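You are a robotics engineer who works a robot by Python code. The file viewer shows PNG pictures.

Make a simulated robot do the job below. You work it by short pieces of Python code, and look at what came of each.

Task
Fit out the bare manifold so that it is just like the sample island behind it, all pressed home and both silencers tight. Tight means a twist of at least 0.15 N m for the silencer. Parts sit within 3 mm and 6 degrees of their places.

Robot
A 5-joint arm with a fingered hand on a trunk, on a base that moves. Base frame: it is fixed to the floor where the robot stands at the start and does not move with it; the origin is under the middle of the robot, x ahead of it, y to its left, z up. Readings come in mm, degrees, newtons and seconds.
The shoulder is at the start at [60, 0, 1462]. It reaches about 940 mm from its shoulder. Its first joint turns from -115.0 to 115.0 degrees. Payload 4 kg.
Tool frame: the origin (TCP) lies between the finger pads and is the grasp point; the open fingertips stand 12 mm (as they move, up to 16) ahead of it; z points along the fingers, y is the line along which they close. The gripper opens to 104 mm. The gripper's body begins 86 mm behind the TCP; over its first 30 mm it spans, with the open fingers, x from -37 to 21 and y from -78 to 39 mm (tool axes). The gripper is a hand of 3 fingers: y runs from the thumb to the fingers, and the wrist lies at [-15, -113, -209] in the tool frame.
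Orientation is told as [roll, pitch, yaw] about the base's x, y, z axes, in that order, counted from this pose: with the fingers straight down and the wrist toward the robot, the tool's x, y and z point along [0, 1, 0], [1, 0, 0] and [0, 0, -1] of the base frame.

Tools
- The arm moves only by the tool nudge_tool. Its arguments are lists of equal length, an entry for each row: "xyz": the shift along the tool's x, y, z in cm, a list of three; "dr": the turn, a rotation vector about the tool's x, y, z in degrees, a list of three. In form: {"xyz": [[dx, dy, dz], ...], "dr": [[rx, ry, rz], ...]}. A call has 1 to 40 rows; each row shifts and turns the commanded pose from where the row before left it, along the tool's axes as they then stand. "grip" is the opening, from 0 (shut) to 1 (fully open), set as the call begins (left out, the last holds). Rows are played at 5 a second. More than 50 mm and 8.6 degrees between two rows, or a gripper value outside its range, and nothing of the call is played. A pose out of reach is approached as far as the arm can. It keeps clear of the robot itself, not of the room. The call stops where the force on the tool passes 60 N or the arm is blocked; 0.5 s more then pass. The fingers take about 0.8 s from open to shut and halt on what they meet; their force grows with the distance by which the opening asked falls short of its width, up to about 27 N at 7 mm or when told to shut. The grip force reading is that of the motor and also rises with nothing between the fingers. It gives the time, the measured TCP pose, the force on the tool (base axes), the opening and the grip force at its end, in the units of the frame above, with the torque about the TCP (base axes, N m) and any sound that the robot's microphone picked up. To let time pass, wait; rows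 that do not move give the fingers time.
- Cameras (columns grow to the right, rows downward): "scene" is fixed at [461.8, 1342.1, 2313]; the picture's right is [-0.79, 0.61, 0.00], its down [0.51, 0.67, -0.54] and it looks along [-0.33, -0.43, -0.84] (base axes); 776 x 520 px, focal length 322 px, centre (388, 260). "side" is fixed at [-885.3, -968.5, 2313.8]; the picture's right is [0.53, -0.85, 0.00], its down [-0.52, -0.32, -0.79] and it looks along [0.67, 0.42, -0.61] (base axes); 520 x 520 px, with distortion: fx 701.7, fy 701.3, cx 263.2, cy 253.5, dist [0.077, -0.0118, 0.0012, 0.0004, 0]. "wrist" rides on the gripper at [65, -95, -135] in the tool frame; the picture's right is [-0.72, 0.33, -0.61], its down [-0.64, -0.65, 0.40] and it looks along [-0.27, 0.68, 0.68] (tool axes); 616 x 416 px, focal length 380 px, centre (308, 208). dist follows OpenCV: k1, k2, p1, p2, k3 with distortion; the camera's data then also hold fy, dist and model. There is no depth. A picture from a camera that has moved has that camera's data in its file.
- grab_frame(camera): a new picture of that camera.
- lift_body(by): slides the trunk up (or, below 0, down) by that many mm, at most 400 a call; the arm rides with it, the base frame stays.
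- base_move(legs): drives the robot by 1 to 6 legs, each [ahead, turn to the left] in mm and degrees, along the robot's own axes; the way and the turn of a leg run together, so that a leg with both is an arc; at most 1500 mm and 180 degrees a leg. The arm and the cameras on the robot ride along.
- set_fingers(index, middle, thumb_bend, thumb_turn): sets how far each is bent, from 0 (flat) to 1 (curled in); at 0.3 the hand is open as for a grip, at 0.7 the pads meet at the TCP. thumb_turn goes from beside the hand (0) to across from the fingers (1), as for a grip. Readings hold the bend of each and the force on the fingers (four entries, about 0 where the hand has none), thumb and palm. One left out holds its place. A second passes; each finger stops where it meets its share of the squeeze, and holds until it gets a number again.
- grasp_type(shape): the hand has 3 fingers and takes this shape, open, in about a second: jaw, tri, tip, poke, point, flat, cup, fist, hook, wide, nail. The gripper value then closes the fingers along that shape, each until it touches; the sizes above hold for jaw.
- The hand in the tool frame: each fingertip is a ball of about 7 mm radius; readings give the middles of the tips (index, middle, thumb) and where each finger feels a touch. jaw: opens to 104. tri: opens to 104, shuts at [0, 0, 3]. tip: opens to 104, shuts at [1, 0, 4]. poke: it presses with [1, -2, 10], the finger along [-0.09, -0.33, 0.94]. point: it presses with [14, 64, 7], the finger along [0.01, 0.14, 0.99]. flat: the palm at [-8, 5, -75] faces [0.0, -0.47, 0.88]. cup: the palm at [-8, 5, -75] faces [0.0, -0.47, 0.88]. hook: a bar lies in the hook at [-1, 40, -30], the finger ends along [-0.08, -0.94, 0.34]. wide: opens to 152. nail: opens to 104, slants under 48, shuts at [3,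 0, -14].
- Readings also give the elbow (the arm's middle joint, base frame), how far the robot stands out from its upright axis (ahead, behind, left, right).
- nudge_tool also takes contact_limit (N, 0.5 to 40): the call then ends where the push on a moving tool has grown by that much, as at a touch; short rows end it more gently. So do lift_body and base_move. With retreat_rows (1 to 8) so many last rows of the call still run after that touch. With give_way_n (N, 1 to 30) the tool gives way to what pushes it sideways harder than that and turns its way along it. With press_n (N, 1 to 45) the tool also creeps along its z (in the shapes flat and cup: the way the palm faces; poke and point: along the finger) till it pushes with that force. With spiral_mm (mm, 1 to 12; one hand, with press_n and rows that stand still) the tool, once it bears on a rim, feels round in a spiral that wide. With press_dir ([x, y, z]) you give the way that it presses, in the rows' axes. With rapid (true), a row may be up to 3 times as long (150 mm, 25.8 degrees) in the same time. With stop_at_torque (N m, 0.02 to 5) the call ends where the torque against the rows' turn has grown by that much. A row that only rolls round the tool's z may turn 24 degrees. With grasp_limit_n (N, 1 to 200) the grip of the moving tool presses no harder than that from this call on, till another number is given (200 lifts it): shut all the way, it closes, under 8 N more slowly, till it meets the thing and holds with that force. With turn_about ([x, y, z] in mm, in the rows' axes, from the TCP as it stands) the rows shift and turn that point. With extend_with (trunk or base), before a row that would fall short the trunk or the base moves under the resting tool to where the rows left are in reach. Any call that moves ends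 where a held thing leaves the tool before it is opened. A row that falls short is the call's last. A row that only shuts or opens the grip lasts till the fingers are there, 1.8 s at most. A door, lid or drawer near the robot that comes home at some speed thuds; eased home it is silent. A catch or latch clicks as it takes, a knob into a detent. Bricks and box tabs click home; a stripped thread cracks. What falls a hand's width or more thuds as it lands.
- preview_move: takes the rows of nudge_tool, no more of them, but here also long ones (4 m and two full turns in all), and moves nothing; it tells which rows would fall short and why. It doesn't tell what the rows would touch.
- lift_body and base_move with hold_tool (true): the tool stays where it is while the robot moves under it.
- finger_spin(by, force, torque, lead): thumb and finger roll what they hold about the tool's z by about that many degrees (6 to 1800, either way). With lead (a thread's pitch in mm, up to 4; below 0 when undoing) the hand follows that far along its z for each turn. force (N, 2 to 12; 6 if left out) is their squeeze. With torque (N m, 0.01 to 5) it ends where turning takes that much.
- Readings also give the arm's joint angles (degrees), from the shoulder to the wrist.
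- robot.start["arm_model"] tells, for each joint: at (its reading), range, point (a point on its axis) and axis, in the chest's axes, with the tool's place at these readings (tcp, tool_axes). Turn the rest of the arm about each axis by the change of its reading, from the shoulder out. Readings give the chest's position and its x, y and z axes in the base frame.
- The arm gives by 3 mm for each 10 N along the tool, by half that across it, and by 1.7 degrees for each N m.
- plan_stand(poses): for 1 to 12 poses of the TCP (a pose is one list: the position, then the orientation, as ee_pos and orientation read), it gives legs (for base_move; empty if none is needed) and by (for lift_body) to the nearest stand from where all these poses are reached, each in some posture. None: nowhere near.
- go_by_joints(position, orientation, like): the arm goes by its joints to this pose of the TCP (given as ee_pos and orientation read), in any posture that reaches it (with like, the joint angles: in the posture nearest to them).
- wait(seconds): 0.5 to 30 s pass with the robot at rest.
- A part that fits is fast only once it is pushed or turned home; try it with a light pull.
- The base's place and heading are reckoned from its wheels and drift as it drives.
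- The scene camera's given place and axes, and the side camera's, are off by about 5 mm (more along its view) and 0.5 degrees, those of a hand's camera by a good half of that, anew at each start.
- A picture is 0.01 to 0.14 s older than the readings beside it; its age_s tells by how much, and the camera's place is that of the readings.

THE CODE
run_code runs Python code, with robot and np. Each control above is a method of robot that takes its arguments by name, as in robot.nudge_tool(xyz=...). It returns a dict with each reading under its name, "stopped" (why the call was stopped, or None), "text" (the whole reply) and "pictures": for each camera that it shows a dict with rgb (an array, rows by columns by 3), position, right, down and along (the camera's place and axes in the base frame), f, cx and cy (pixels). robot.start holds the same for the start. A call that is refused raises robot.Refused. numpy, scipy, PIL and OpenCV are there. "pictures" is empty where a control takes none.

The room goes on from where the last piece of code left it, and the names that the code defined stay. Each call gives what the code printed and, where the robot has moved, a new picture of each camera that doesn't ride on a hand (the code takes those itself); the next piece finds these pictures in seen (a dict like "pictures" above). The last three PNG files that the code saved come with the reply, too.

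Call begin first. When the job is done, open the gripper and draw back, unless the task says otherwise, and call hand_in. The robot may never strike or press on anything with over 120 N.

Request:
begin()

```text
The code runs in /workdir/runs/start0.
clock: 0.0
ee_pos: [310.2, -138.3, 1021.4]
orientation: [2.8, -27.7, -35.0]
ft_force: [-1.2, 0.3, -0.6]
moment: [0.0, -0.02, 0.02]
gripper_width: 103.6
grip_force: 0.0
shape: jaw
bend: [0.3, 0.3, 0.3, 0.97]
finger forces: [0.1, 0.0, 0.0, 0.1, 0.0, 0.0]
fingertips: [[6.0, 57.8, 2.4], [-11.0, 59.2, 3.8], [-0.2, -58.7, 2.5]]
joint angles: [32.4, 93.0, 0.0, 137.4, 0.0, -115.2, 2.9]
elbow: [345.0, -178.9, 1408.6]
trunk travel left (down, up): [-975.0, 15.0]
robot x, y, heading: [1.1, 0.8, -0.0]
stands out: [429.0, 286.0, 326.0, 326.0]
chest position: [0.4, 0.2, 1462.4]
chest axes: [[1.0, 0.0, 0.0], [0.0, 1.0, 0.0], [0.0, 0.0, 1.0]]
at 0 s; pictures: scene, side
```

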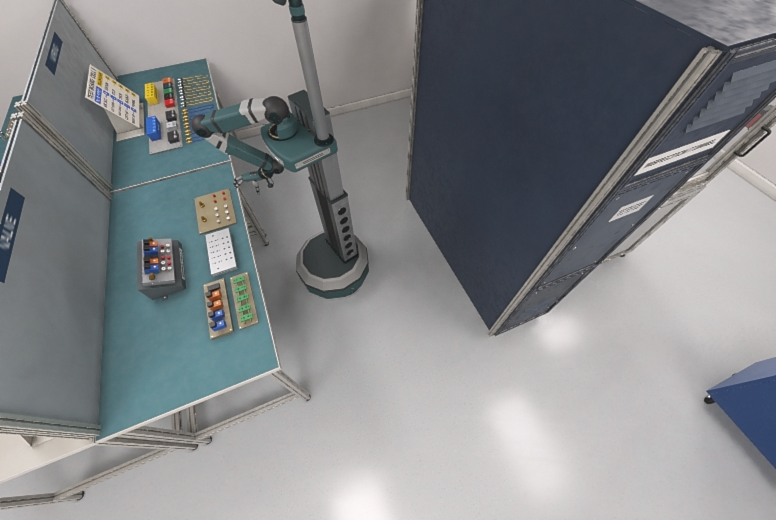

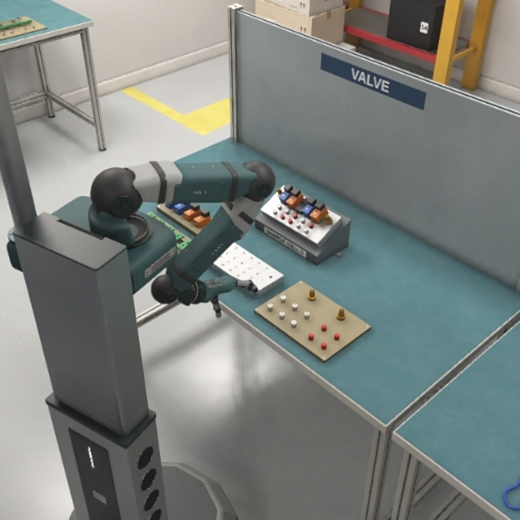

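```python
import pprint
for k,v in robot.start.items():
    if k not in('pictures','text'): print(k, ':', v)
from PIL import Image
import cv2
P=robot.start['pictures']
for c in P: print(c,{k:v for k,v in P[c].items() if k!='rgb'})
def save(rgb,name,box=None,s=1):
    im=Image.fromarray(rgb)
    if box: im=im.crop(box)
    im=im.resize((int(im.width*s),int(im.height*s)),Image.LANCZOS); im.save(name)
save(P['scene']['rgb'],'a.png',(120,170,290,360),6)
save(P['side']['rgb'],'b.png',(140,160,390,380),5)
w=robot.grab_frame(camera='wrist')
print(w.keys())
p=w['pictures']['wrist']; print({k:v for k,v in p.items() if k!='rgb'})
save(p['rgb'],'c.png',None,2)
```

```text
stopped : None
clock : 0.0
ee_pos : [310.2, -138.3, 1021.4]
orientation : [2.8, -27.7, -35.0]
ft_force : [-1.2, 0.3, -0.6]
moment : [0.0, -0.02, 0.02]
gripper_width : 103.6
grip_force : 0.0
shape : jaw
bend : [0.3, 0.3, 0.3, 0.97]
finger forces : [0.1, 0.0, 0.0, 0.1, 0.0, 0.0]
fingertips : [[6.0, 57.8, 2.4], [-11.0, 59.2, 3.8], [-0.2, -58.7, 2.5]]
joint angles : [32.4, 93.0, 0.0, 137.4, 0.0, -115.2, 2.9]
elbow : [345.0, -178.9, 1408.6]
trunk travel left (down, up) : [-975.0, 15.0]
robot x, y, heading : [1.1, 0.8, -0.0]
stands out : [429.0, 286.0, 326.0, 326.0]
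chest position : [0.4, 0.2, 1462.4]
chest axes : [[1.0, 0.0, 0.0], [0.0, 1.0, 0.0], [0.0, 0.0, 1.0]]
arm_model : {'at': [32.44, 92.95, 0.0, 137.43, 0.0, -115.17, 2.88], 'range': [[-112.0, 112.0], [-18.0, 155.0], [0.0, 0.0], [2.0, 147.0], [0.0, 0.0], [-115.0, 115.0], [-172.0, 172.0]], 'point': [[60.0, 0.0, -99.9], [60.0, 0.0, 0.1], [145.8, -54.6, -5.2], [344.4, -180.8, -54.7], [290.7, -146.7, -155.9], [133.9, -47.0, -309.7], [187.4, -81.0, -339.5]], 'axis': [[0.0, 0.0, -1.0], [0.5364, 0.8439, 0.0], [0.0, 0.0, 0.0], [0.5364, 0.8439, 0.0], [0.0, 0.0, 0.0], [0.5364, 0.8439, 0.0], [0.7635, -0.4853, -0.426]], 'slides': [False, False, False, False, False, False, False], 'tcp': [310.3, -139.2, -441.1], 'tool_axes': [[0.5538, 0.8314, 0.0455], [0.7247, -0.5082, 0.4652], [0.4099, -0.2247, -0.884]]}
scene {'position': array([ 461.8, 1342.1, 2313. ]), 'right': array([-0.7936,  0.6085,  0.    ]), 'down': array([ 0.5129,  0.6689, -0.538 ]), 'along': array([-0.3274, -0.4269, -0.843 ]), 'f': 321.8, 'cx': 388.0, 'cy': 260.0, 'age_s': 0.099}
wrist {'position': array([ 221.8,   -7. , 1097.9]), 'right': array([-0.4133, -0.626 ,  0.6614]), 'down': array([-0.6628, -0.2913, -0.6898]), 'along': array([ 0.6245, -0.7234, -0.2945]), 'f': 380.2, 'cx': 308.0, 'cy': 208.0, 'age_s': 0.091}
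side {'position': array([-885.3, -968.5, 2313.8]), 'right': array([ 0.5293, -0.8484,  0.    ]), 'down': array([-0.5163, -0.3221, -0.7935]), 'along': array([ 0.6732,  0.42  , -0.6085]), 'f': 701.7, 'cx': 263.2, 'cy': 253.5, 'fy': 701.3, 'dist': array([ 0.077 , -0.0118,  0.0012,  0.0004,  0.    ]), 'model': 'radial', 'age_s': 0.089}
dict_keys(['stopped', 'text', 'taken', 'pictures'])
{'position': array([ 221.8,   -7. , 1097.9]), 'right': array([-0.4133, -0.626 ,  0.6614]), 'down': array([-0.6628, -0.2913, -0.6898]), 'along': array([ 0.6245, -0.7234, -0.2945]), 'f': 380.2, 'cx': 308.0, 'cy': 208.0, 'age_s': 0.091}
at 0 s; pictures: a.png, b.png, c.png
```

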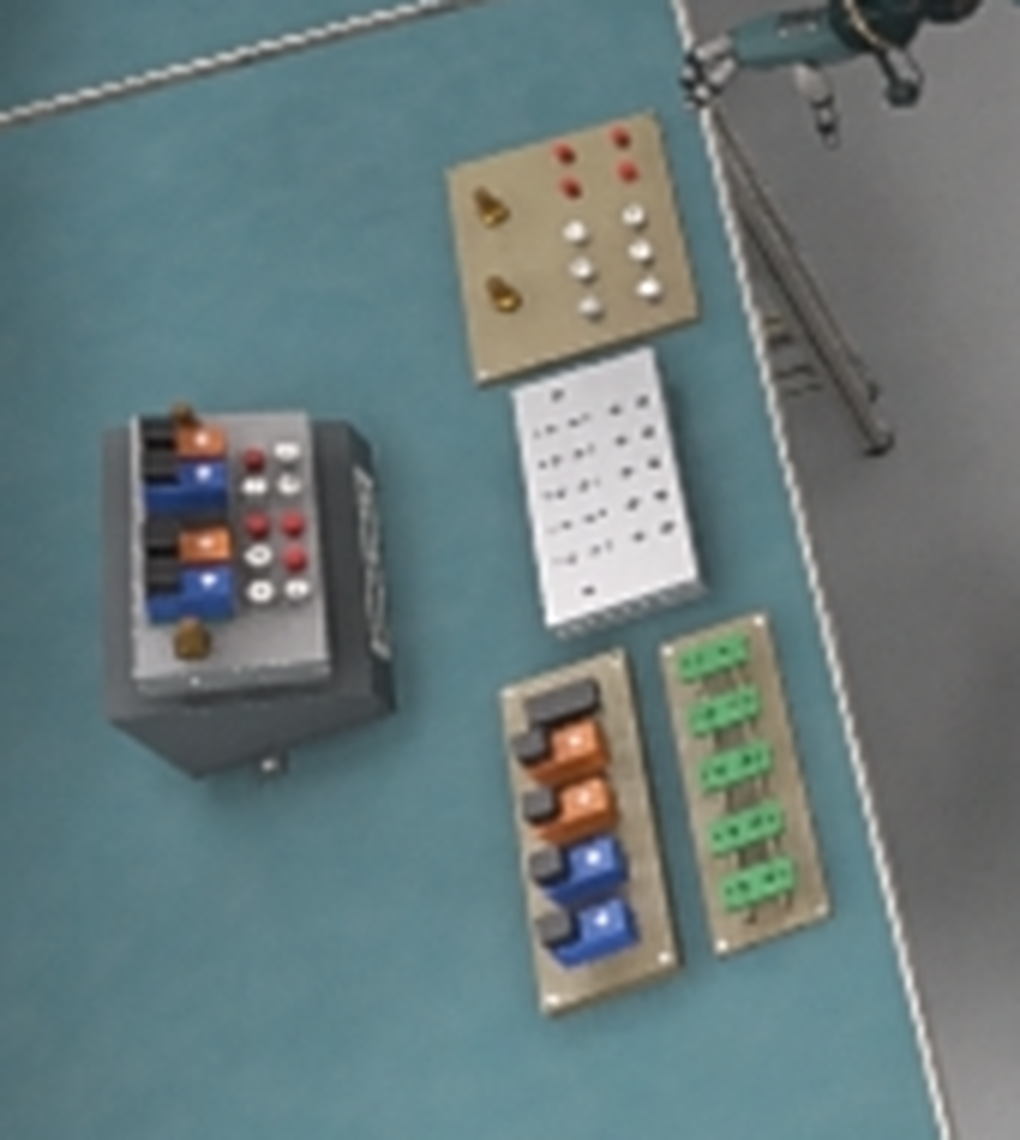

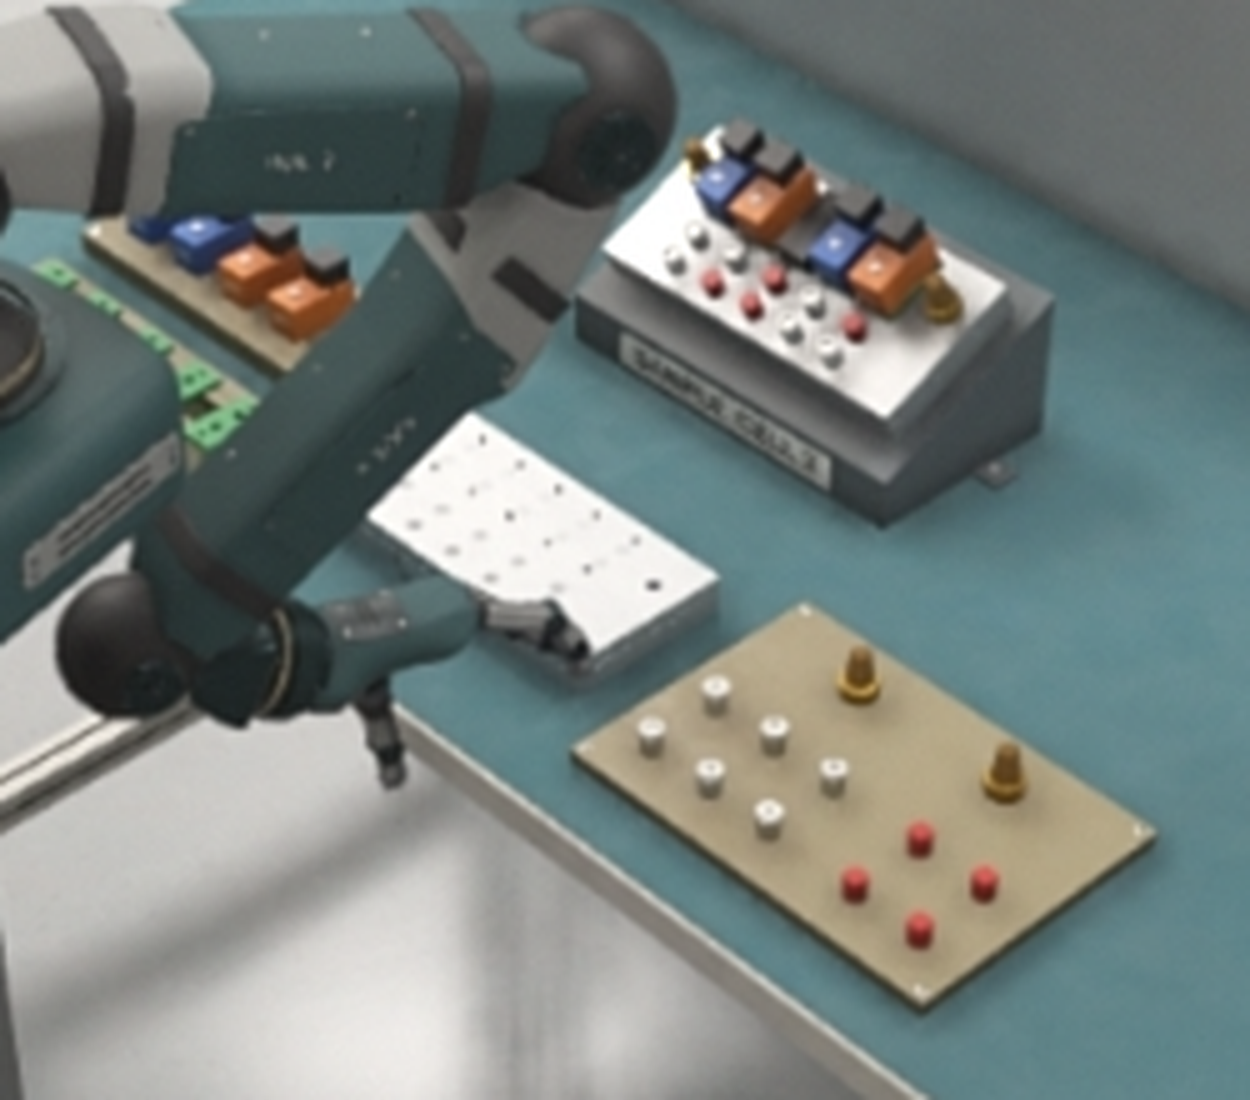

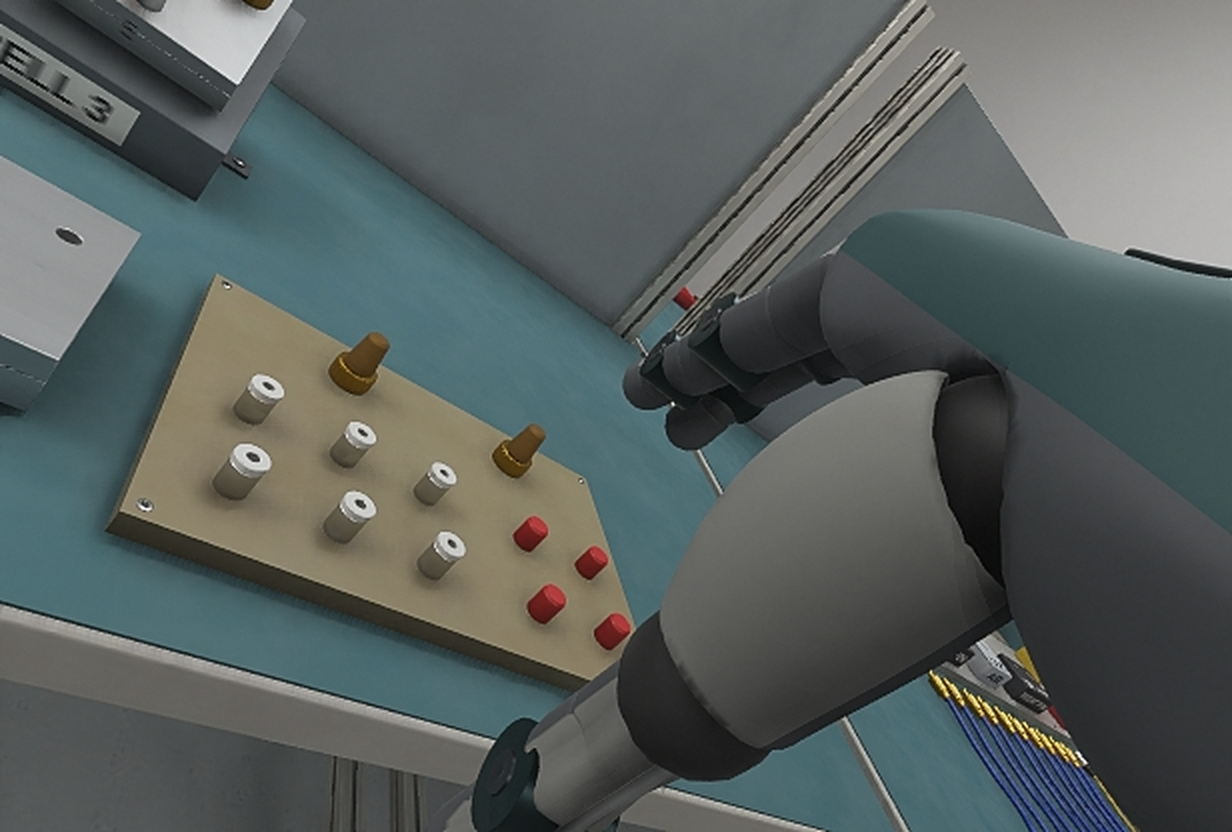

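```python
from scipy.spatial.transform import Rotation as Rot
from scipy.optimize import least_squares
np.set_printoptions(precision=2,suppress=True,linewidth=160)
R0=np.array([[0,1,0],[1,0,0],[0,0,-1.]]).T
def o2R(o): return Rot.from_euler('xyz',o,degrees=True).as_matrix()@R0
def R2o(R): return Rot.from_matrix(R@R0.T).as_euler('xyz',degrees=True)
def camR(c):
    M=np.array([c['right'],c['down'],c['along']]).T
    u,s,vt=np.linalg.svd(M); return u@vt
def ray(c,uv):
    if 'dist' in c:
        K=np.array([[c['f'],0,c['cx']],[0,c['fy'],c['cy']],[0,0,1]])
        x,y=cv2.undistortPoints(np.array([[uv]],float),K,np.array(c['dist']))[0,0]
    else: x,y=(uv[0]-c['cx'])/c['f'],(uv[1]-c['cy'])/c['f']
    d=camR(c)@np.array([x,y,1.]); return np.array(c['position'],float),d/np.linalg.norm(d)
def proj(c,X):
    X=np.atleast_2d(np.array(X,float)); q=(X-c['position'])@camR(c)
    if 'dist' in c:
        K=np.array([[c['f'],0,c['cx']],[0,c['fy'],c['cy']],[0,0,1]])
        return cv2.projectPoints(q,np.zeros(3),np.zeros(3),K,np.array(c['dist']))[0][:,0]
    return np.c_[c['cx']+c['f']*q[:,0]/q[:,2],c['cy']+c['f']*q[:,1]/q[:,2]]
def tri(obs):
    A=np.zeros((3,3));b=np.zeros(3);rs=[ray(c,uv) for c,uv in obs]
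    for o,d in rs:
        M=np.eye(3)-np.outer(d,d);A+=M;b+=M@o
    X=np.linalg.solve(A,b)
    return X,[round(float(np.linalg.norm(np.cross(X-o,d))),1) for o,d in rs]
def onz(c,uv,z):
    o,d=ray(c,uv); return o+d*(z-o[2])/d[2]
S=P['scene'];D=P['side'];W0=p
sa=lambda x,y:(120+x/6-.5,170+y/6-.5)
sb=lambda x,y:(140+x/5-.5,160+y/5-.5)
sc=lambda x,y:(x/2-.5,y/2-.5)
print('tray far-left',tri([(S,sa(478,382)),(D,sb(805,602)),(W0,sc(218,274))]))
print('tray near-left',tri([(S,sa(699,316)),(D,sb(572,752)),(W0,sc(118,512))]))
print('tray far-right',tri([(S,sa(447,170)),(D,sb(1157,832)),(W0,sc(585,476))]))
print('manif far-right',tri([(S,sa(512,390)),(D,sb(718,577)),(W0,sc(140,234))]))
print('manif near-right',tri([(S,sa(653,347)),(W0,sc(57,360))]))
print('manif far-left',tri([(S,sa(547,628)),(D,sb(472,412))]))
print('sample near-right',tri([(S,sa(308,412)),(D,sb(888,417)),(W0,sc(236,86))]))
print('sample near-left',tri([(S,sa(328,662)),(D,sb(603,246))]))
print('sample far-right',tri([(S,sa(133,415)),(D,sb(1004,287))]))
```

```text
tray far-left (array([ 634.8 , -156.11,  884.68]), [4.0, 4.8, 6.6])
tray near-left (array([ 439.38, -104.93,  884.79]), [4.0, 3.5, 6.4])
tray far-right (array([ 566.  , -434.71,  882.69]), [7.2, 2.1, 7.9])
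manif far-right (array([ 609.73, -107.63,  902.36]), [4.7, 3.6, 7.2])
manif near-right (array([485.72, -74.51, 905.26]), [4.6, 4.6])
manif far-left (array([684.35, 133.72, 890.01]), [6.0, 6.0])
sample near-right (array([ 757.64, -146.26,  948.64]), [4.8, 5.6, 7.5])
sample near-left (array([824.02, 113.85, 954.81]), [3.8, 3.8])
sample far-right (array([ 861.13, -176.08, 1006.19]), [1.2, 1.2])
at 0 s; pictures: none, as the robot has not moved
```

```python
for n,uv,z in [('valve tray c1',(503,688),884),('c2',(622,648),884),('c3',(680,962),884),('c4',(543,1012),884),('gasket tray',(660,645),884),('g2',(765,613),884),('g3',(828,912),884),('g4',(717,955),884),('edge',(678,10),872),('edge',(940,1130),872),('gask1',(714,655),915),('gask5',(758,883),915)]:
    print(n,onz(S,sa(*uv),z))
print(onz(S,(277,370),872),onz(S,(100,440),872),onz(S,(112,192),872))
AM=robot.start['arm_model']
def fk_chest(q):
    T=np.eye(4)
    for i in range(7):
        a=np.array(AM['axis'][i],float)
        if np.linalg.norm(a)<.5: continue
        a/=np.linalg.norm(a);p_=np.array(AM['point'][i])
        R=Rot.from_rotvec(a*np.radians(q[i]-AM['at'][i])).as_matrix()
        M=np.eye(4);M[:3,:3]=R;M[:3,3]=p_-R@p_
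        T=T@M
    E=np.eye(4);E[:3,:3]=np.array(AM['tool_axes']).T;E[:3,3]=AM['tcp']
    return T@E
print(fk_chest([0,0,0,0,0,0,0]))
Tt=np.linalg.inv(fk_chest(AM['at']))
for i in (5,6):
    print(Tt[:3,:3]@np.array(AM['axis'][i]), Tt[:3,:3]@np.array(AM['point'][i])+Tt[:3,3])
for q in ([0,90,0,90,0,0,0],[0,45,0,90,0,-82,0]): print(fk_chest(q))
print([m for m in dir(robot) if not m.startswith('_')])
for pose in ([550,0,1050,0,0,0],[550,0,920,0,0,0],[450,0,920,0,0,0],[700,0,920,0,0,0],[550,0,920,0,0,20]):
    print(pose, robot.plan_stand(poses=[pose])['text'])
```

```text
valve tray c1 [731.19 167.87 884.  ]
c2 [637.09 191.61 884.  ]
c3 [709.82 485.69 884.  ]
c4 [808.41 460.   884.  ]
gasket tray [610.34 208.44 884.  ]
g2 [526.29 233.17 884.  ]
g3 [601.5  517.37 884.  ]
g4 [684.86 497.73 884.  ]
edge [ 284.37 -537.08  872.  ]
edge [611.18 719.3  872.  ]
gask1 [575.41 269.32 915.  ]
gask5 [631.05 480.44 915.  ]
[632.55 769.34 872.  ] [1305.48  589.63  872.  ] [ 945.6  -811.97  872.  ]
[[ -0.    -0.8    0.6   95.23]
 [  1.    -0.     0.    15.04]
 [ -0.     0.6    0.8  929.63]
 [  0.     0.     0.     1.  ]]
[ 1.   -0.04  0.03] [ -15.07 -113.58 -209.19]
[0.  0.6 0.8] [ -15.06  -71.39 -153.27]
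[[   0.      0.8    -0.6   401.54]
 [   1.     -0.      0.     15.03]
 [   0.     -0.6    -0.8  -627.43]
 [   0.      0.      0.      1.  ]]
[[ -0.     0.     1.   812.87]
 [  1.    -0.    -0.    15.03]
 [  0.     1.    -0.   102.78]
 [  0.     0.     0.     1.  ]]
['Refused', 'start']
[550, 0, 1050, 0, 0, 0] legs: [[0.0, -15.0]]
by: 0.0
[550, 0, 920, 0, 0, 0] legs: [[0.0, -15.0]]
by: 0.0
[450, 0, 920, 0, 0, 0] legs: [[0.0, -15.0]]
by: 0.0
[700, 0, 920, 0, 0, 0] legs: [[0.0, -15.0]]
by: -200.0
[550, 0, 920, 0, 0, 20] legs: [[0.0, -63.4], [167.7, 0.0], [0.0, 48.4]]
by: 0.0
at 0 s; pictures: scene, side
```

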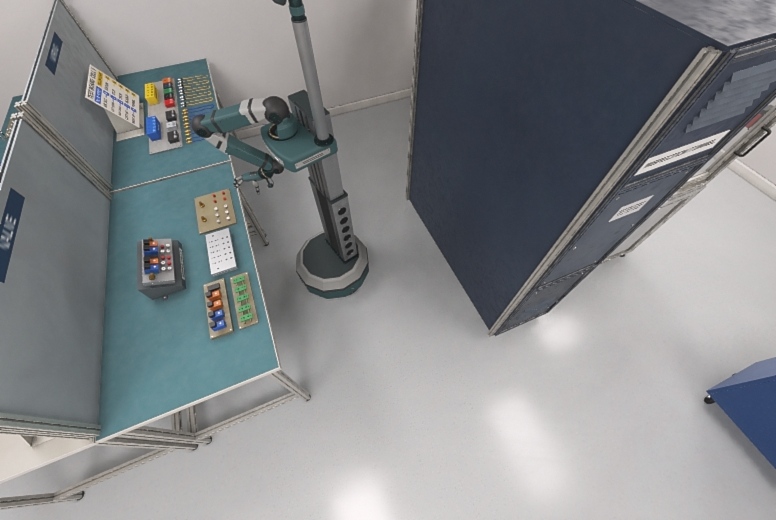

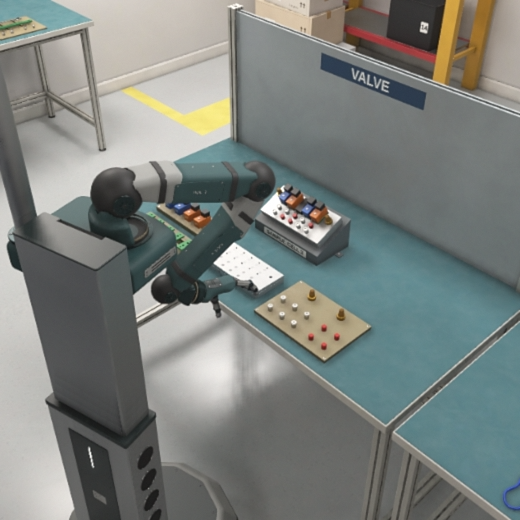

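```python
ST={'r':robot.start}
LOG=[]
def upd(r,show=False):
    if 'ee_pos' in r: ST['r']=r; LOG.append({k:v for k,v in r.items() if k not in('pictures',)})
    if show: print(r['text'])
    return r
def pos(): return np.array(ST['r']['ee_pos'],float)
def ori(): return o2R(ST['r']['orientation'])
def chest():
    r=ST['r']; return np.array(r['chest position'],float),np.array(r['chest axes'],float).T
def shoulder():
    r=ST['r']; c,A=chest(); h=np.radians(r['robot x, y, heading'][2]); return c+60*np.array([np.cos(h),np.sin(h),0])
def Rz(a): return Rot.from_euler('z',a,degrees=True).as_matrix()
def Ry(a): return Rot.from_euler('y',a,degrees=True).as_matrix()
def Rx(a): return Rot.from_euler('x',a,degrees=True).as_matrix()
RAX=np.array([0,np.sin(np.radians(37)),np.cos(np.radians(37))])
WR=np.array([15.06,113.58,209.19])
def Rloc(tilt,q7): return Ry(tilt)@R0@Rot.from_rotvec(RAX*np.radians(q7)).as_matrix()
def feas(p,tilt=0,q7=0,sh=None):
    sh=shoulder() if sh is None else sh
    L=Rloc(tilt,q7); lat=(L@WR)[1]; d=np.array(p,float)-sh
    az=np.degrees(np.arctan2(d[1],d[0])-np.arcsin(lat/np.hypot(d[0],d[1])))
    return Rz(az)@L
def cur_tq():
    q=ST['r']['joint angles']; return q[1]+q[3]+q[5]-143.0,q[6]
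t,q=cur_tq(); print(t,q,R2o(feas(pos(),t,q)),ST['r']['orientation'])
def brief(r=None):
    r=r or ST['r']
    print('t',r['clock'],'p',r['ee_pos'],'o',r['orientation'],'F',r['ft_force'],'M',r['moment'],'w',r['gripper_width'],'gf',r['grip_force'],'stop',r['stopped'],'q',r['joint angles'],'base',r['robot x, y, heading'])
r=upd(robot.base_move(legs=[[0,75.4]]),True)
```

```text
-27.799999999999997 2.9 [  2.96 -27.74 -35.  ] [2.8, -27.7, -35.0]
clock: 3.5
ee_pos: [212.0, 264.5, 1020.6]
orientation: [2.9, -27.7, 40.3]
ft_force: [0.8, -0.6, 0.6]
moment: [-0.01, 0.0, -0.01]
gripper_width: 103.6
grip_force: 0.1
shape: jaw
bend: [0.3, 0.3, 0.3, 0.97]
finger forces: [0.0, 0.1, 0.0, 0.0, 0.0, 0.0]
fingertips: [[6.0, 57.8, 2.4], [-11.0, 59.2, 3.8], [-0.2, -58.7, 2.5]]
joint angles: [32.4, 93.0, 0.0, 137.4, 0.0, -115.2, 2.9]
elbow: [262.6, 285.5, 1407.6]
trunk travel left (down, up): [-975.0, 15.0]
robot x, y, heading: [-1.7, 2.1, 75.2]
stands out: [429.0, 286.0, 326.0, 326.0]
chest position: [0.2, 0.2, 1462.4]
chest axes: [[0.2538, 0.9673, 0.0], [-0.9673, 0.2538, -0.0001], [-0.0001, 0.0, 1.0]]
at 4 s; pictures: scene, side
```

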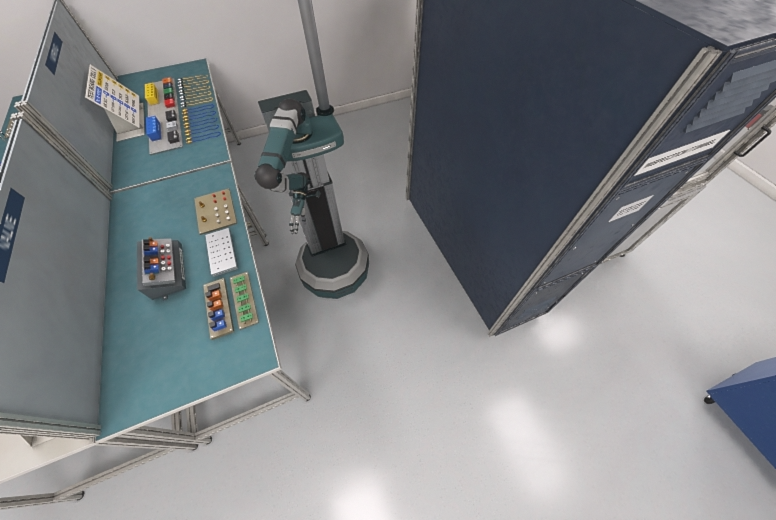

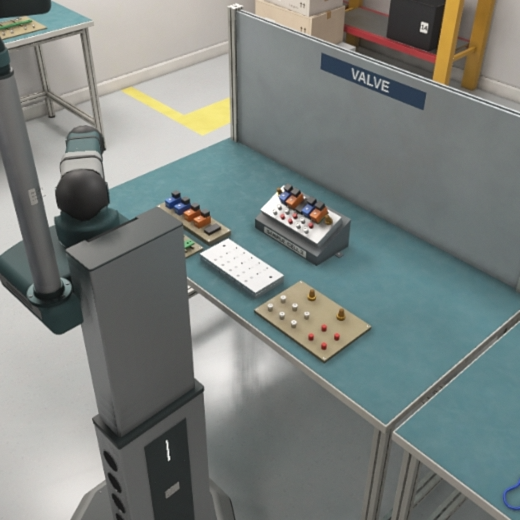

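```python
def shoulder():
    c,A=chest(); return c+60*A[:,0]
BA=-14.6
def B(u,v,z): return Rz(BA)@np.array([u,v,z],float)
def toB(p): return np.array(p,float)@Rz(BA)
def rows_between(p0,R0_,wps):
    xyz=[];dr=[]
    for p1,R1 in wps:
        xyz.append((R0_.T@(p1-p0)/10).tolist()); dr.append(np.degrees(Rot.from_matrix(R0_.T@R1).as_rotvec()).tolist())
        p0,R0_=p1,R1
    return xyz,dr
def plan(p,tilt=0,q7=0,step=30,astep=6,p0=None):
    p0=pos() if p0 is None else p0; t0,q0=cur_tq(); p=np.array(p,float)
    ang=np.degrees(Rot.from_matrix(ori().T@feas(p,tilt,q7)).magnitude())
    n=int(max(1,np.ceil(np.linalg.norm(p-p0)/step),np.ceil(max(ang,abs(tilt-t0),abs(q7-q0))/astep)))
    wps=[]
    for i in range(1,n+1):
        s=i/n; pi=p0+(p-p0)*s; wps.append((pi,feas(pi,t0+(tilt-t0)*s,q0+(q7-q0)*s)))
    return wps
def move(p,tilt=0,q7=0,step=30,astep=5,**kw):
    wps=plan(p,tilt,q7,step,astep)
    xyz,dr=rows_between(pos(),ori(),wps)
    r=upd(robot.nudge_tool(xyz=xyz,dr=dr,**kw))
    if r['stopped']: print('STOPPED',r['stopped'])
    return r
PICS={}
def snap(name=None,s=2,box=None):
    c=robot.grab_frame(camera='wrist')['pictures']['wrist']
    c=dict(c); c['p']=pos(); c['R']=ori(); c['q']=list(ST['r']['joint angles']); c['base']=chest()
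    if name:
        PICS[name]=c; save(c['rgb'],name+'.png',box,s)
    return c
tp=B(300,200,1100)
xyz,dr=rows_between(pos(),ori(),plan(tp,-10,0))
print(robot.preview_move(xyz=xyz,dr=dr)['text'])
r=move(tp,-10,0); brief(); print(tp,R2o(feas(tp,-10,0)))
tp=B(480,150,1100)
r=move(tp,20,0); print(r['text']); print(tp,R2o(feas(tp,20,0)))
c=snap('s1')
```

```text
would fall short: row 2, 3, 4, 5, 6, 7, 8 (row 2: the arm would meet the robot's body; short by 8.0 mm and 1.0 degrees; the last pose is in reach with the trunk moved by -800.0 mm; with extend_with the robot looks for a place from which the rows are in reach)
fingertips at the last pose, as now bent (base frame): [[398.0, 132.0, 1107.0], [402.0, 115.0, 1106.0], [285.0, 111.0, 1088.0]]
t 4.4 p [240.7, 233.5, 1038.5] o [2.3, -23.9, 32.3] F [-0.3, 0.3, 0.8] M [-0.01, 0.0, 0.0] w 103.6 gf 0.0 stop None q [40.8, 86.9, 0.0, 142.3, 0.0, -110.0, 2.4] base [-1.7, 2.1, 75.1]
[ 340.73  117.92 1100.  ] [  0.  -10.    7.7]
clock: 4.6
ee_pos: [242.2, 232.0, 1038.5]
orientation: [2.3, -23.9, 32.3]
ft_force: [-0.7, 0.2, 0.6]
moment: [0.02, 0.03, -0.03]
gripper_width: 103.6
grip_force: 0.1
shape: jaw
bend: [0.3, 0.3, 0.3, 0.97]
finger forces: [0.0, 0.0, 0.1, 0.0, 0.0, 0.0]
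fingertips: [[6.0, 57.8, 2.4], [-11.0, 59.2, 3.8], [-0.2, -58.7, 2.5]]
joint angles: [40.9, 86.9, 0.0, 142.3, 0.0, -110.0, 2.4]
elbow: [295.5, 251.1, 1444.5]
out of reach, approached as far as the arm can: row 1 (row 1: the arm would meet the robot's body; short by 28.0 mm and 6.0 degrees)
joints allow a turn about the tool's z of: [0.0, 0.0]
trunk travel left (down, up): [-975.0, 15.0]
robot x, y, heading: [-1.7, 2.1, 75.1]
stands out: [401.0, 286.0, 326.0, 326.0]
chest position: [0.7, -0.1, 1462.4]
chest axes: [[0.255, 0.9669, 0.0002], [-0.9669, 0.255, 0.0003], [0.0002, -0.0002, 1.0]]
[ 502.31   24.16 1100.  ] [ 0.   20.   -5.74]
at 5 s; pictures: scene, side, s1.png
```

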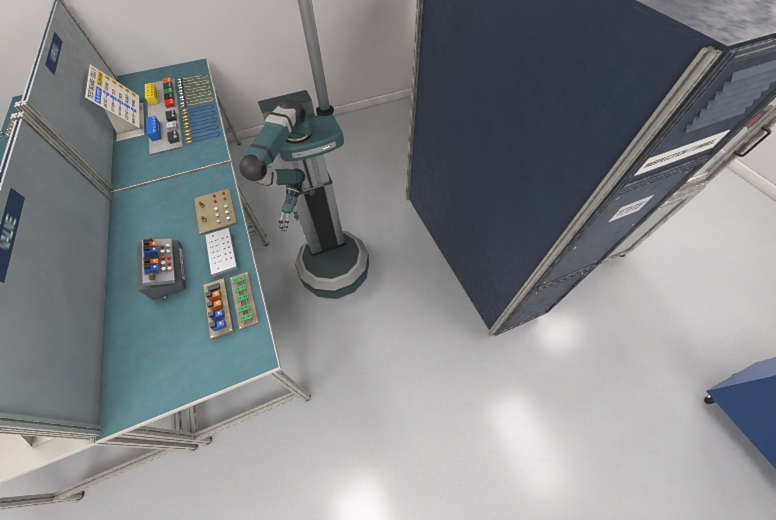

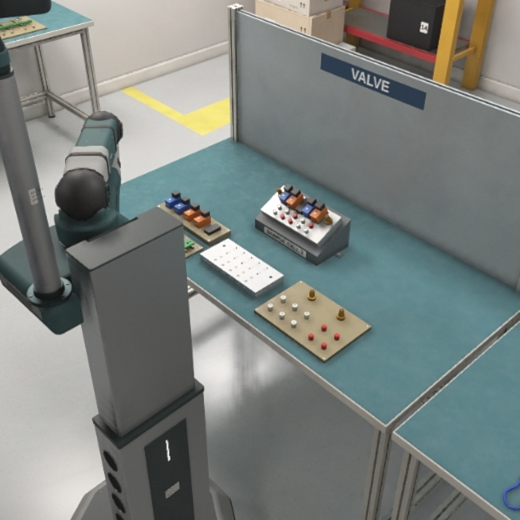

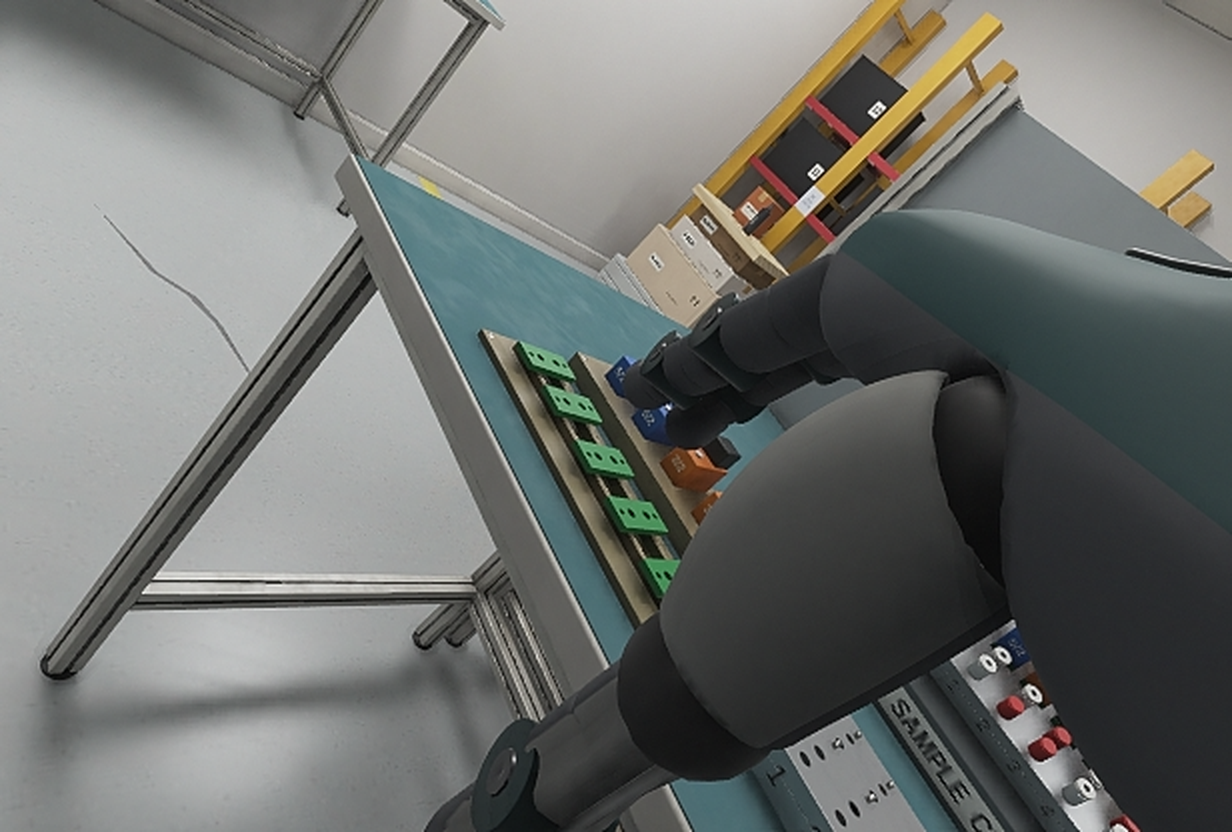

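```python
def move(p,tilt=0,q7=0,step=30,astep=5,check=True,**kw):
    wps=plan(p,tilt,q7,step,astep)
    xyz,dr=rows_between(pos(),ori(),wps)
    if check:
        t=robot.preview_move(xyz=xyz,dr=dr)['text']
        if 'fall short' in t and 'would fall short: none' not in t: raise RuntimeError(t)
    r=upd(robot.nudge_tool(xyz=xyz,dr=dr,**kw))
    if r['stopped']: print('STOPPED',r['stopped'])
    if 'out of reach' in r['text']: print(r['text'])
    return r
tp=B(330,400,1060)
xyz,dr=rows_between(pos(),ori(),plan(tp,-15,0))
print(robot.preview_move(xyz=xyz,dr=dr)['text'])
r=move(tp,-15,0); brief(); print(tp,R2o(feas(tp,-15,0)))
tp=B(500,130,1060)
r=move(tp,20,0); print(r['text']); print(tp,R2o(feas(tp,20,0)))
c=snap('s1')
```

```text
every row is in reach
fingertips at the last pose, as now bent (base frame): [[465.0, 339.0, 1072.0], [475.0, 325.0, 1072.0], [370.0, 278.0, 1043.0]]
t 6.4 p [420.1, 304.8, 1060.6] o [0.0, -14.5, 29.6] F [0.1, 0.8, -0.5] M [-0.01, -0.01, -0.01] w 103.5 gf 0.1 stop None q [45.7, 61.6, 0.0, 125.3, 0.0, -58.6, 0.0] base [-1.7, 2.1, 75.1]
[ 420.17  303.9  1060.  ] [  0.   -15.    29.45]
clock: 9.2
ee_pos: [515.9, 1.9, 1058.9]
orientation: [0.1, 19.6, -8.6]
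ft_force: [-0.1, 0.0, 0.0]
moment: [0.01, 0.06, 0.01]
gripper_width: 103.5
grip_force: 0.1
shape: jaw
bend: [0.3, 0.3, 0.3, 0.97]
finger forces: [0.0, 0.1, 0.0, 0.1, 0.0, 0.0]
fingertips: [[6.0, 57.8, 2.4], [-11.0, 59.2, 3.8], [-0.2, -58.7, 2.5]]
joint angles: [83.5, 57.5, 0.0, 101.7, 0.0, 3.3, 0.2]
elbow: [319.2, 13.8, 1612.4]
joints allow a turn about the tool's z of: [0.0, 0.0]
trunk travel left (down, up): [-975.0, 15.0]
robot x, y, heading: [-1.7, 2.1, 75.1]
stands out: [286.0, 286.0, 326.0, 585.0]
chest position: [0.3, 0.7, 1462.4]
chest axes: [[0.2549, 0.967, -0.0004], [-0.967, 0.2549, -0.0002], [-0.0001, 0.0004, 1.0]]
[ 516.62   -0.23 1060.  ] [ 0.   20.   -8.42]
at 9 s; pictures: scene, side, s1.png
```

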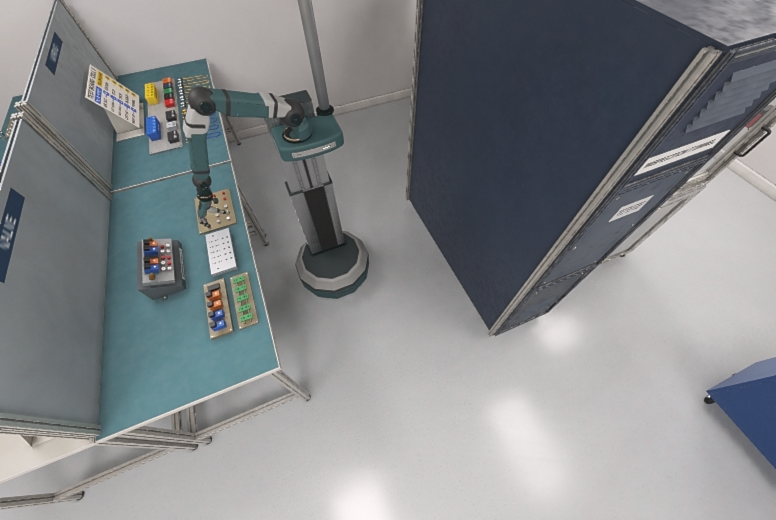

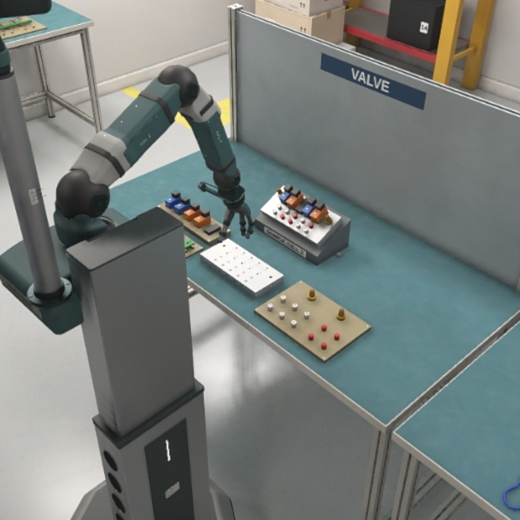

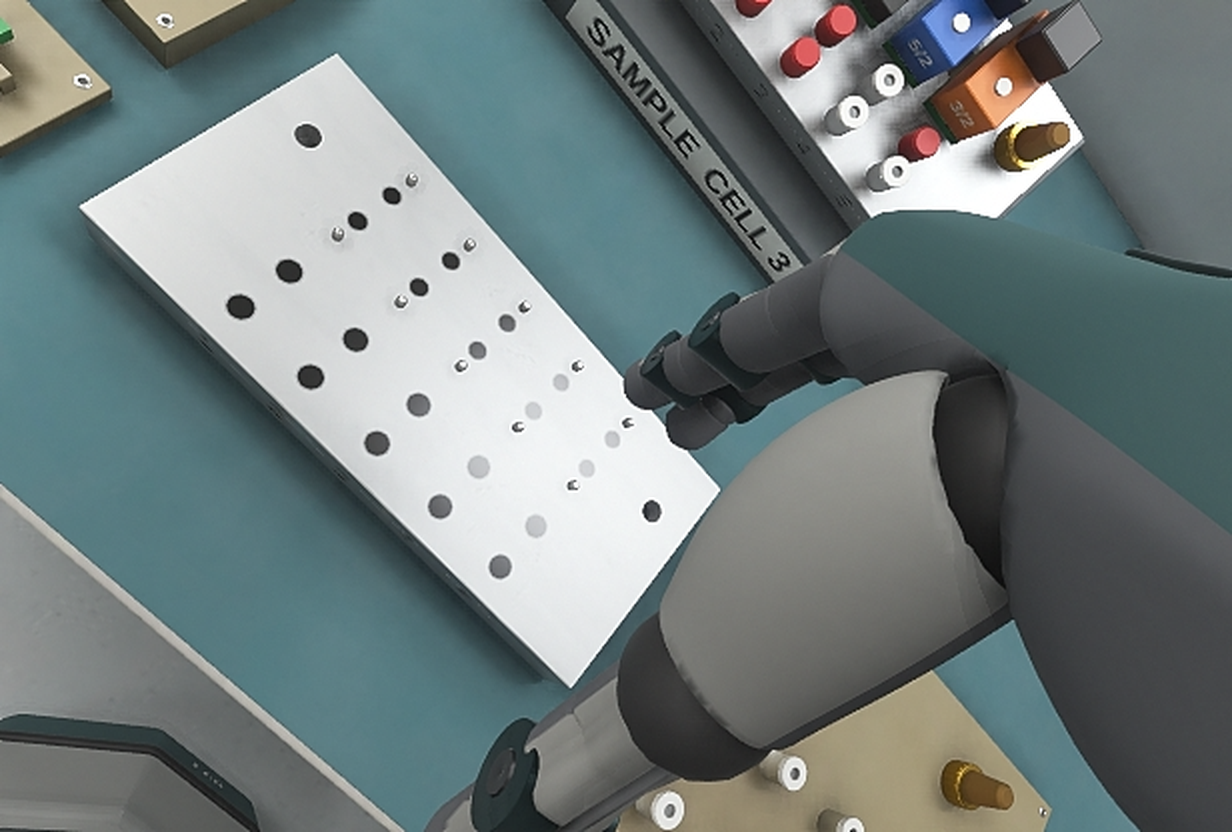

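```python
c=PICS['s1']
CAMP=c['R'].T@(c['position']-c['p']); CAMR=c['R'].T@camR(c); print(CAMP,CAMR)
def look_pose(X,dist,tilt=20,q7=0,uv=(200,190)):
    d=np.array([(uv[0]-308)/380.2,(uv[1]-208)/380.2,1]); d=d/np.linalg.norm(d)*dist
    off=CAMP+CAMR@d; p=np.array(X,float)
    p=p-B(100,0,0)
    for i in range(20): p=np.array(X,float)-feas(p,tilt,q7)@off
    return p
X=B(830,170,985)
for t,d in((15,270),(-10,260),(15,210)):
    p=look_pose(X,d,t); print(toB(p))
p=look_pose(X,270,12); move(p,12); brief(); snap('samp1',2.5)
p=look_pose(X,270,-15); print(toB(p)); move(p,-15); brief(); snap('samp2',2.5)
```

```text
[  62.6   -94.25 -134.26] [[-0.72 -0.64 -0.27]
 [ 0.33 -0.65  0.69]
 [-0.62  0.4   0.68]]
[ 788.64  114.32 1081.43]
[ 759.33  112.59 1046.95]
[ 810.87  113.46 1025.76]
Traceback (most recent call last):
  File "code7", line 13, in <module>
    p=look_pose(X,270,12); move(p,12); brief(); snap('samp1',2.5)
                           ~~~~^^^^^^
  File "code6", line 7, in move
    if 'fall short' in t and 'would fall short: none' not in t: raise RuntimeError(t)
                                                                ^^^^^^^^^^^^^^^^^^^^^
RuntimeError: would fall short: row 9, 10 (row 9: the arm is stretched; short by 13.0 mm and 0.0 degrees; no clear posture reaches the last pose from here; with extend_with the robot looks for a place from which the rows are in reach)
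fingertips at the last pose, as now bent (base frame): [[843.0, -93.0, 1065.0], [841.0, -110.0, 1064.0], [730.0, -76.0, 1090.0]]
at 9 s; pictures: scene, side
```

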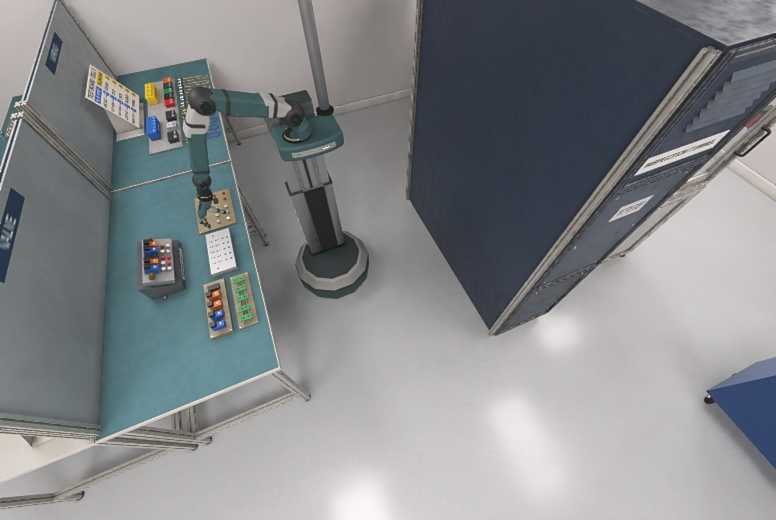

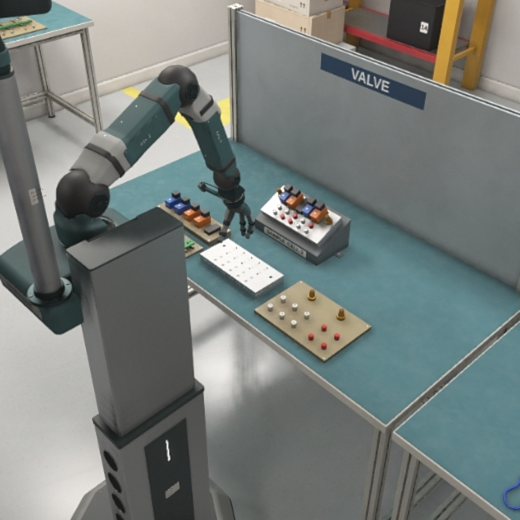

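```python
move(B(745,120,1090),5); brief(); snap('samp1',2.5)
move(B(720,120,1040),-15); brief(); snap('samp2',2.5)
move(B(690,90,1000),-25); brief(); snap('samp3',2.5)
```

```text
t 11.5 p [749.4, -72.4, 1091.5] o [-0.1, 5.0, -11.2] F [-0.6, 0.2, -0.9] M [0.05, -0.03, 0.0] w 103.5 gf 0.0 stop None q [86.5, 79.9, 0.0, 45.6, 0.0, 22.6, -0.2] base [-1.7, 2.1, 75.1]
t 13.0 p [729.7, -65.4, 1039.7] o [0.1, -15.4, -11.0] F [-0.7, 0.1, 0.2] M [-0.01, 0.0, -0.02] w 103.5 gf 0.2 stop None q [86.2, 78.6, 0.0, 69.5, 0.0, -20.5, 0.1] base [-1.7, 2.1, 75.1]
t 14.0 p [690.1, -87.1, 999.1] o [0.1, -24.8, -13.4] F [-0.4, 0.7, -0.7] M [0.01, -0.03, 0.0] w 103.5 gf 0.1 stop None q [88.6, 83.7, 0.0, 76.3, 0.0, -41.9, 0.0] base [-1.7, 2.1, 75.1]
at 14 s; pictures: scene, side, samp1.png, samp2.png, samp3.png
```

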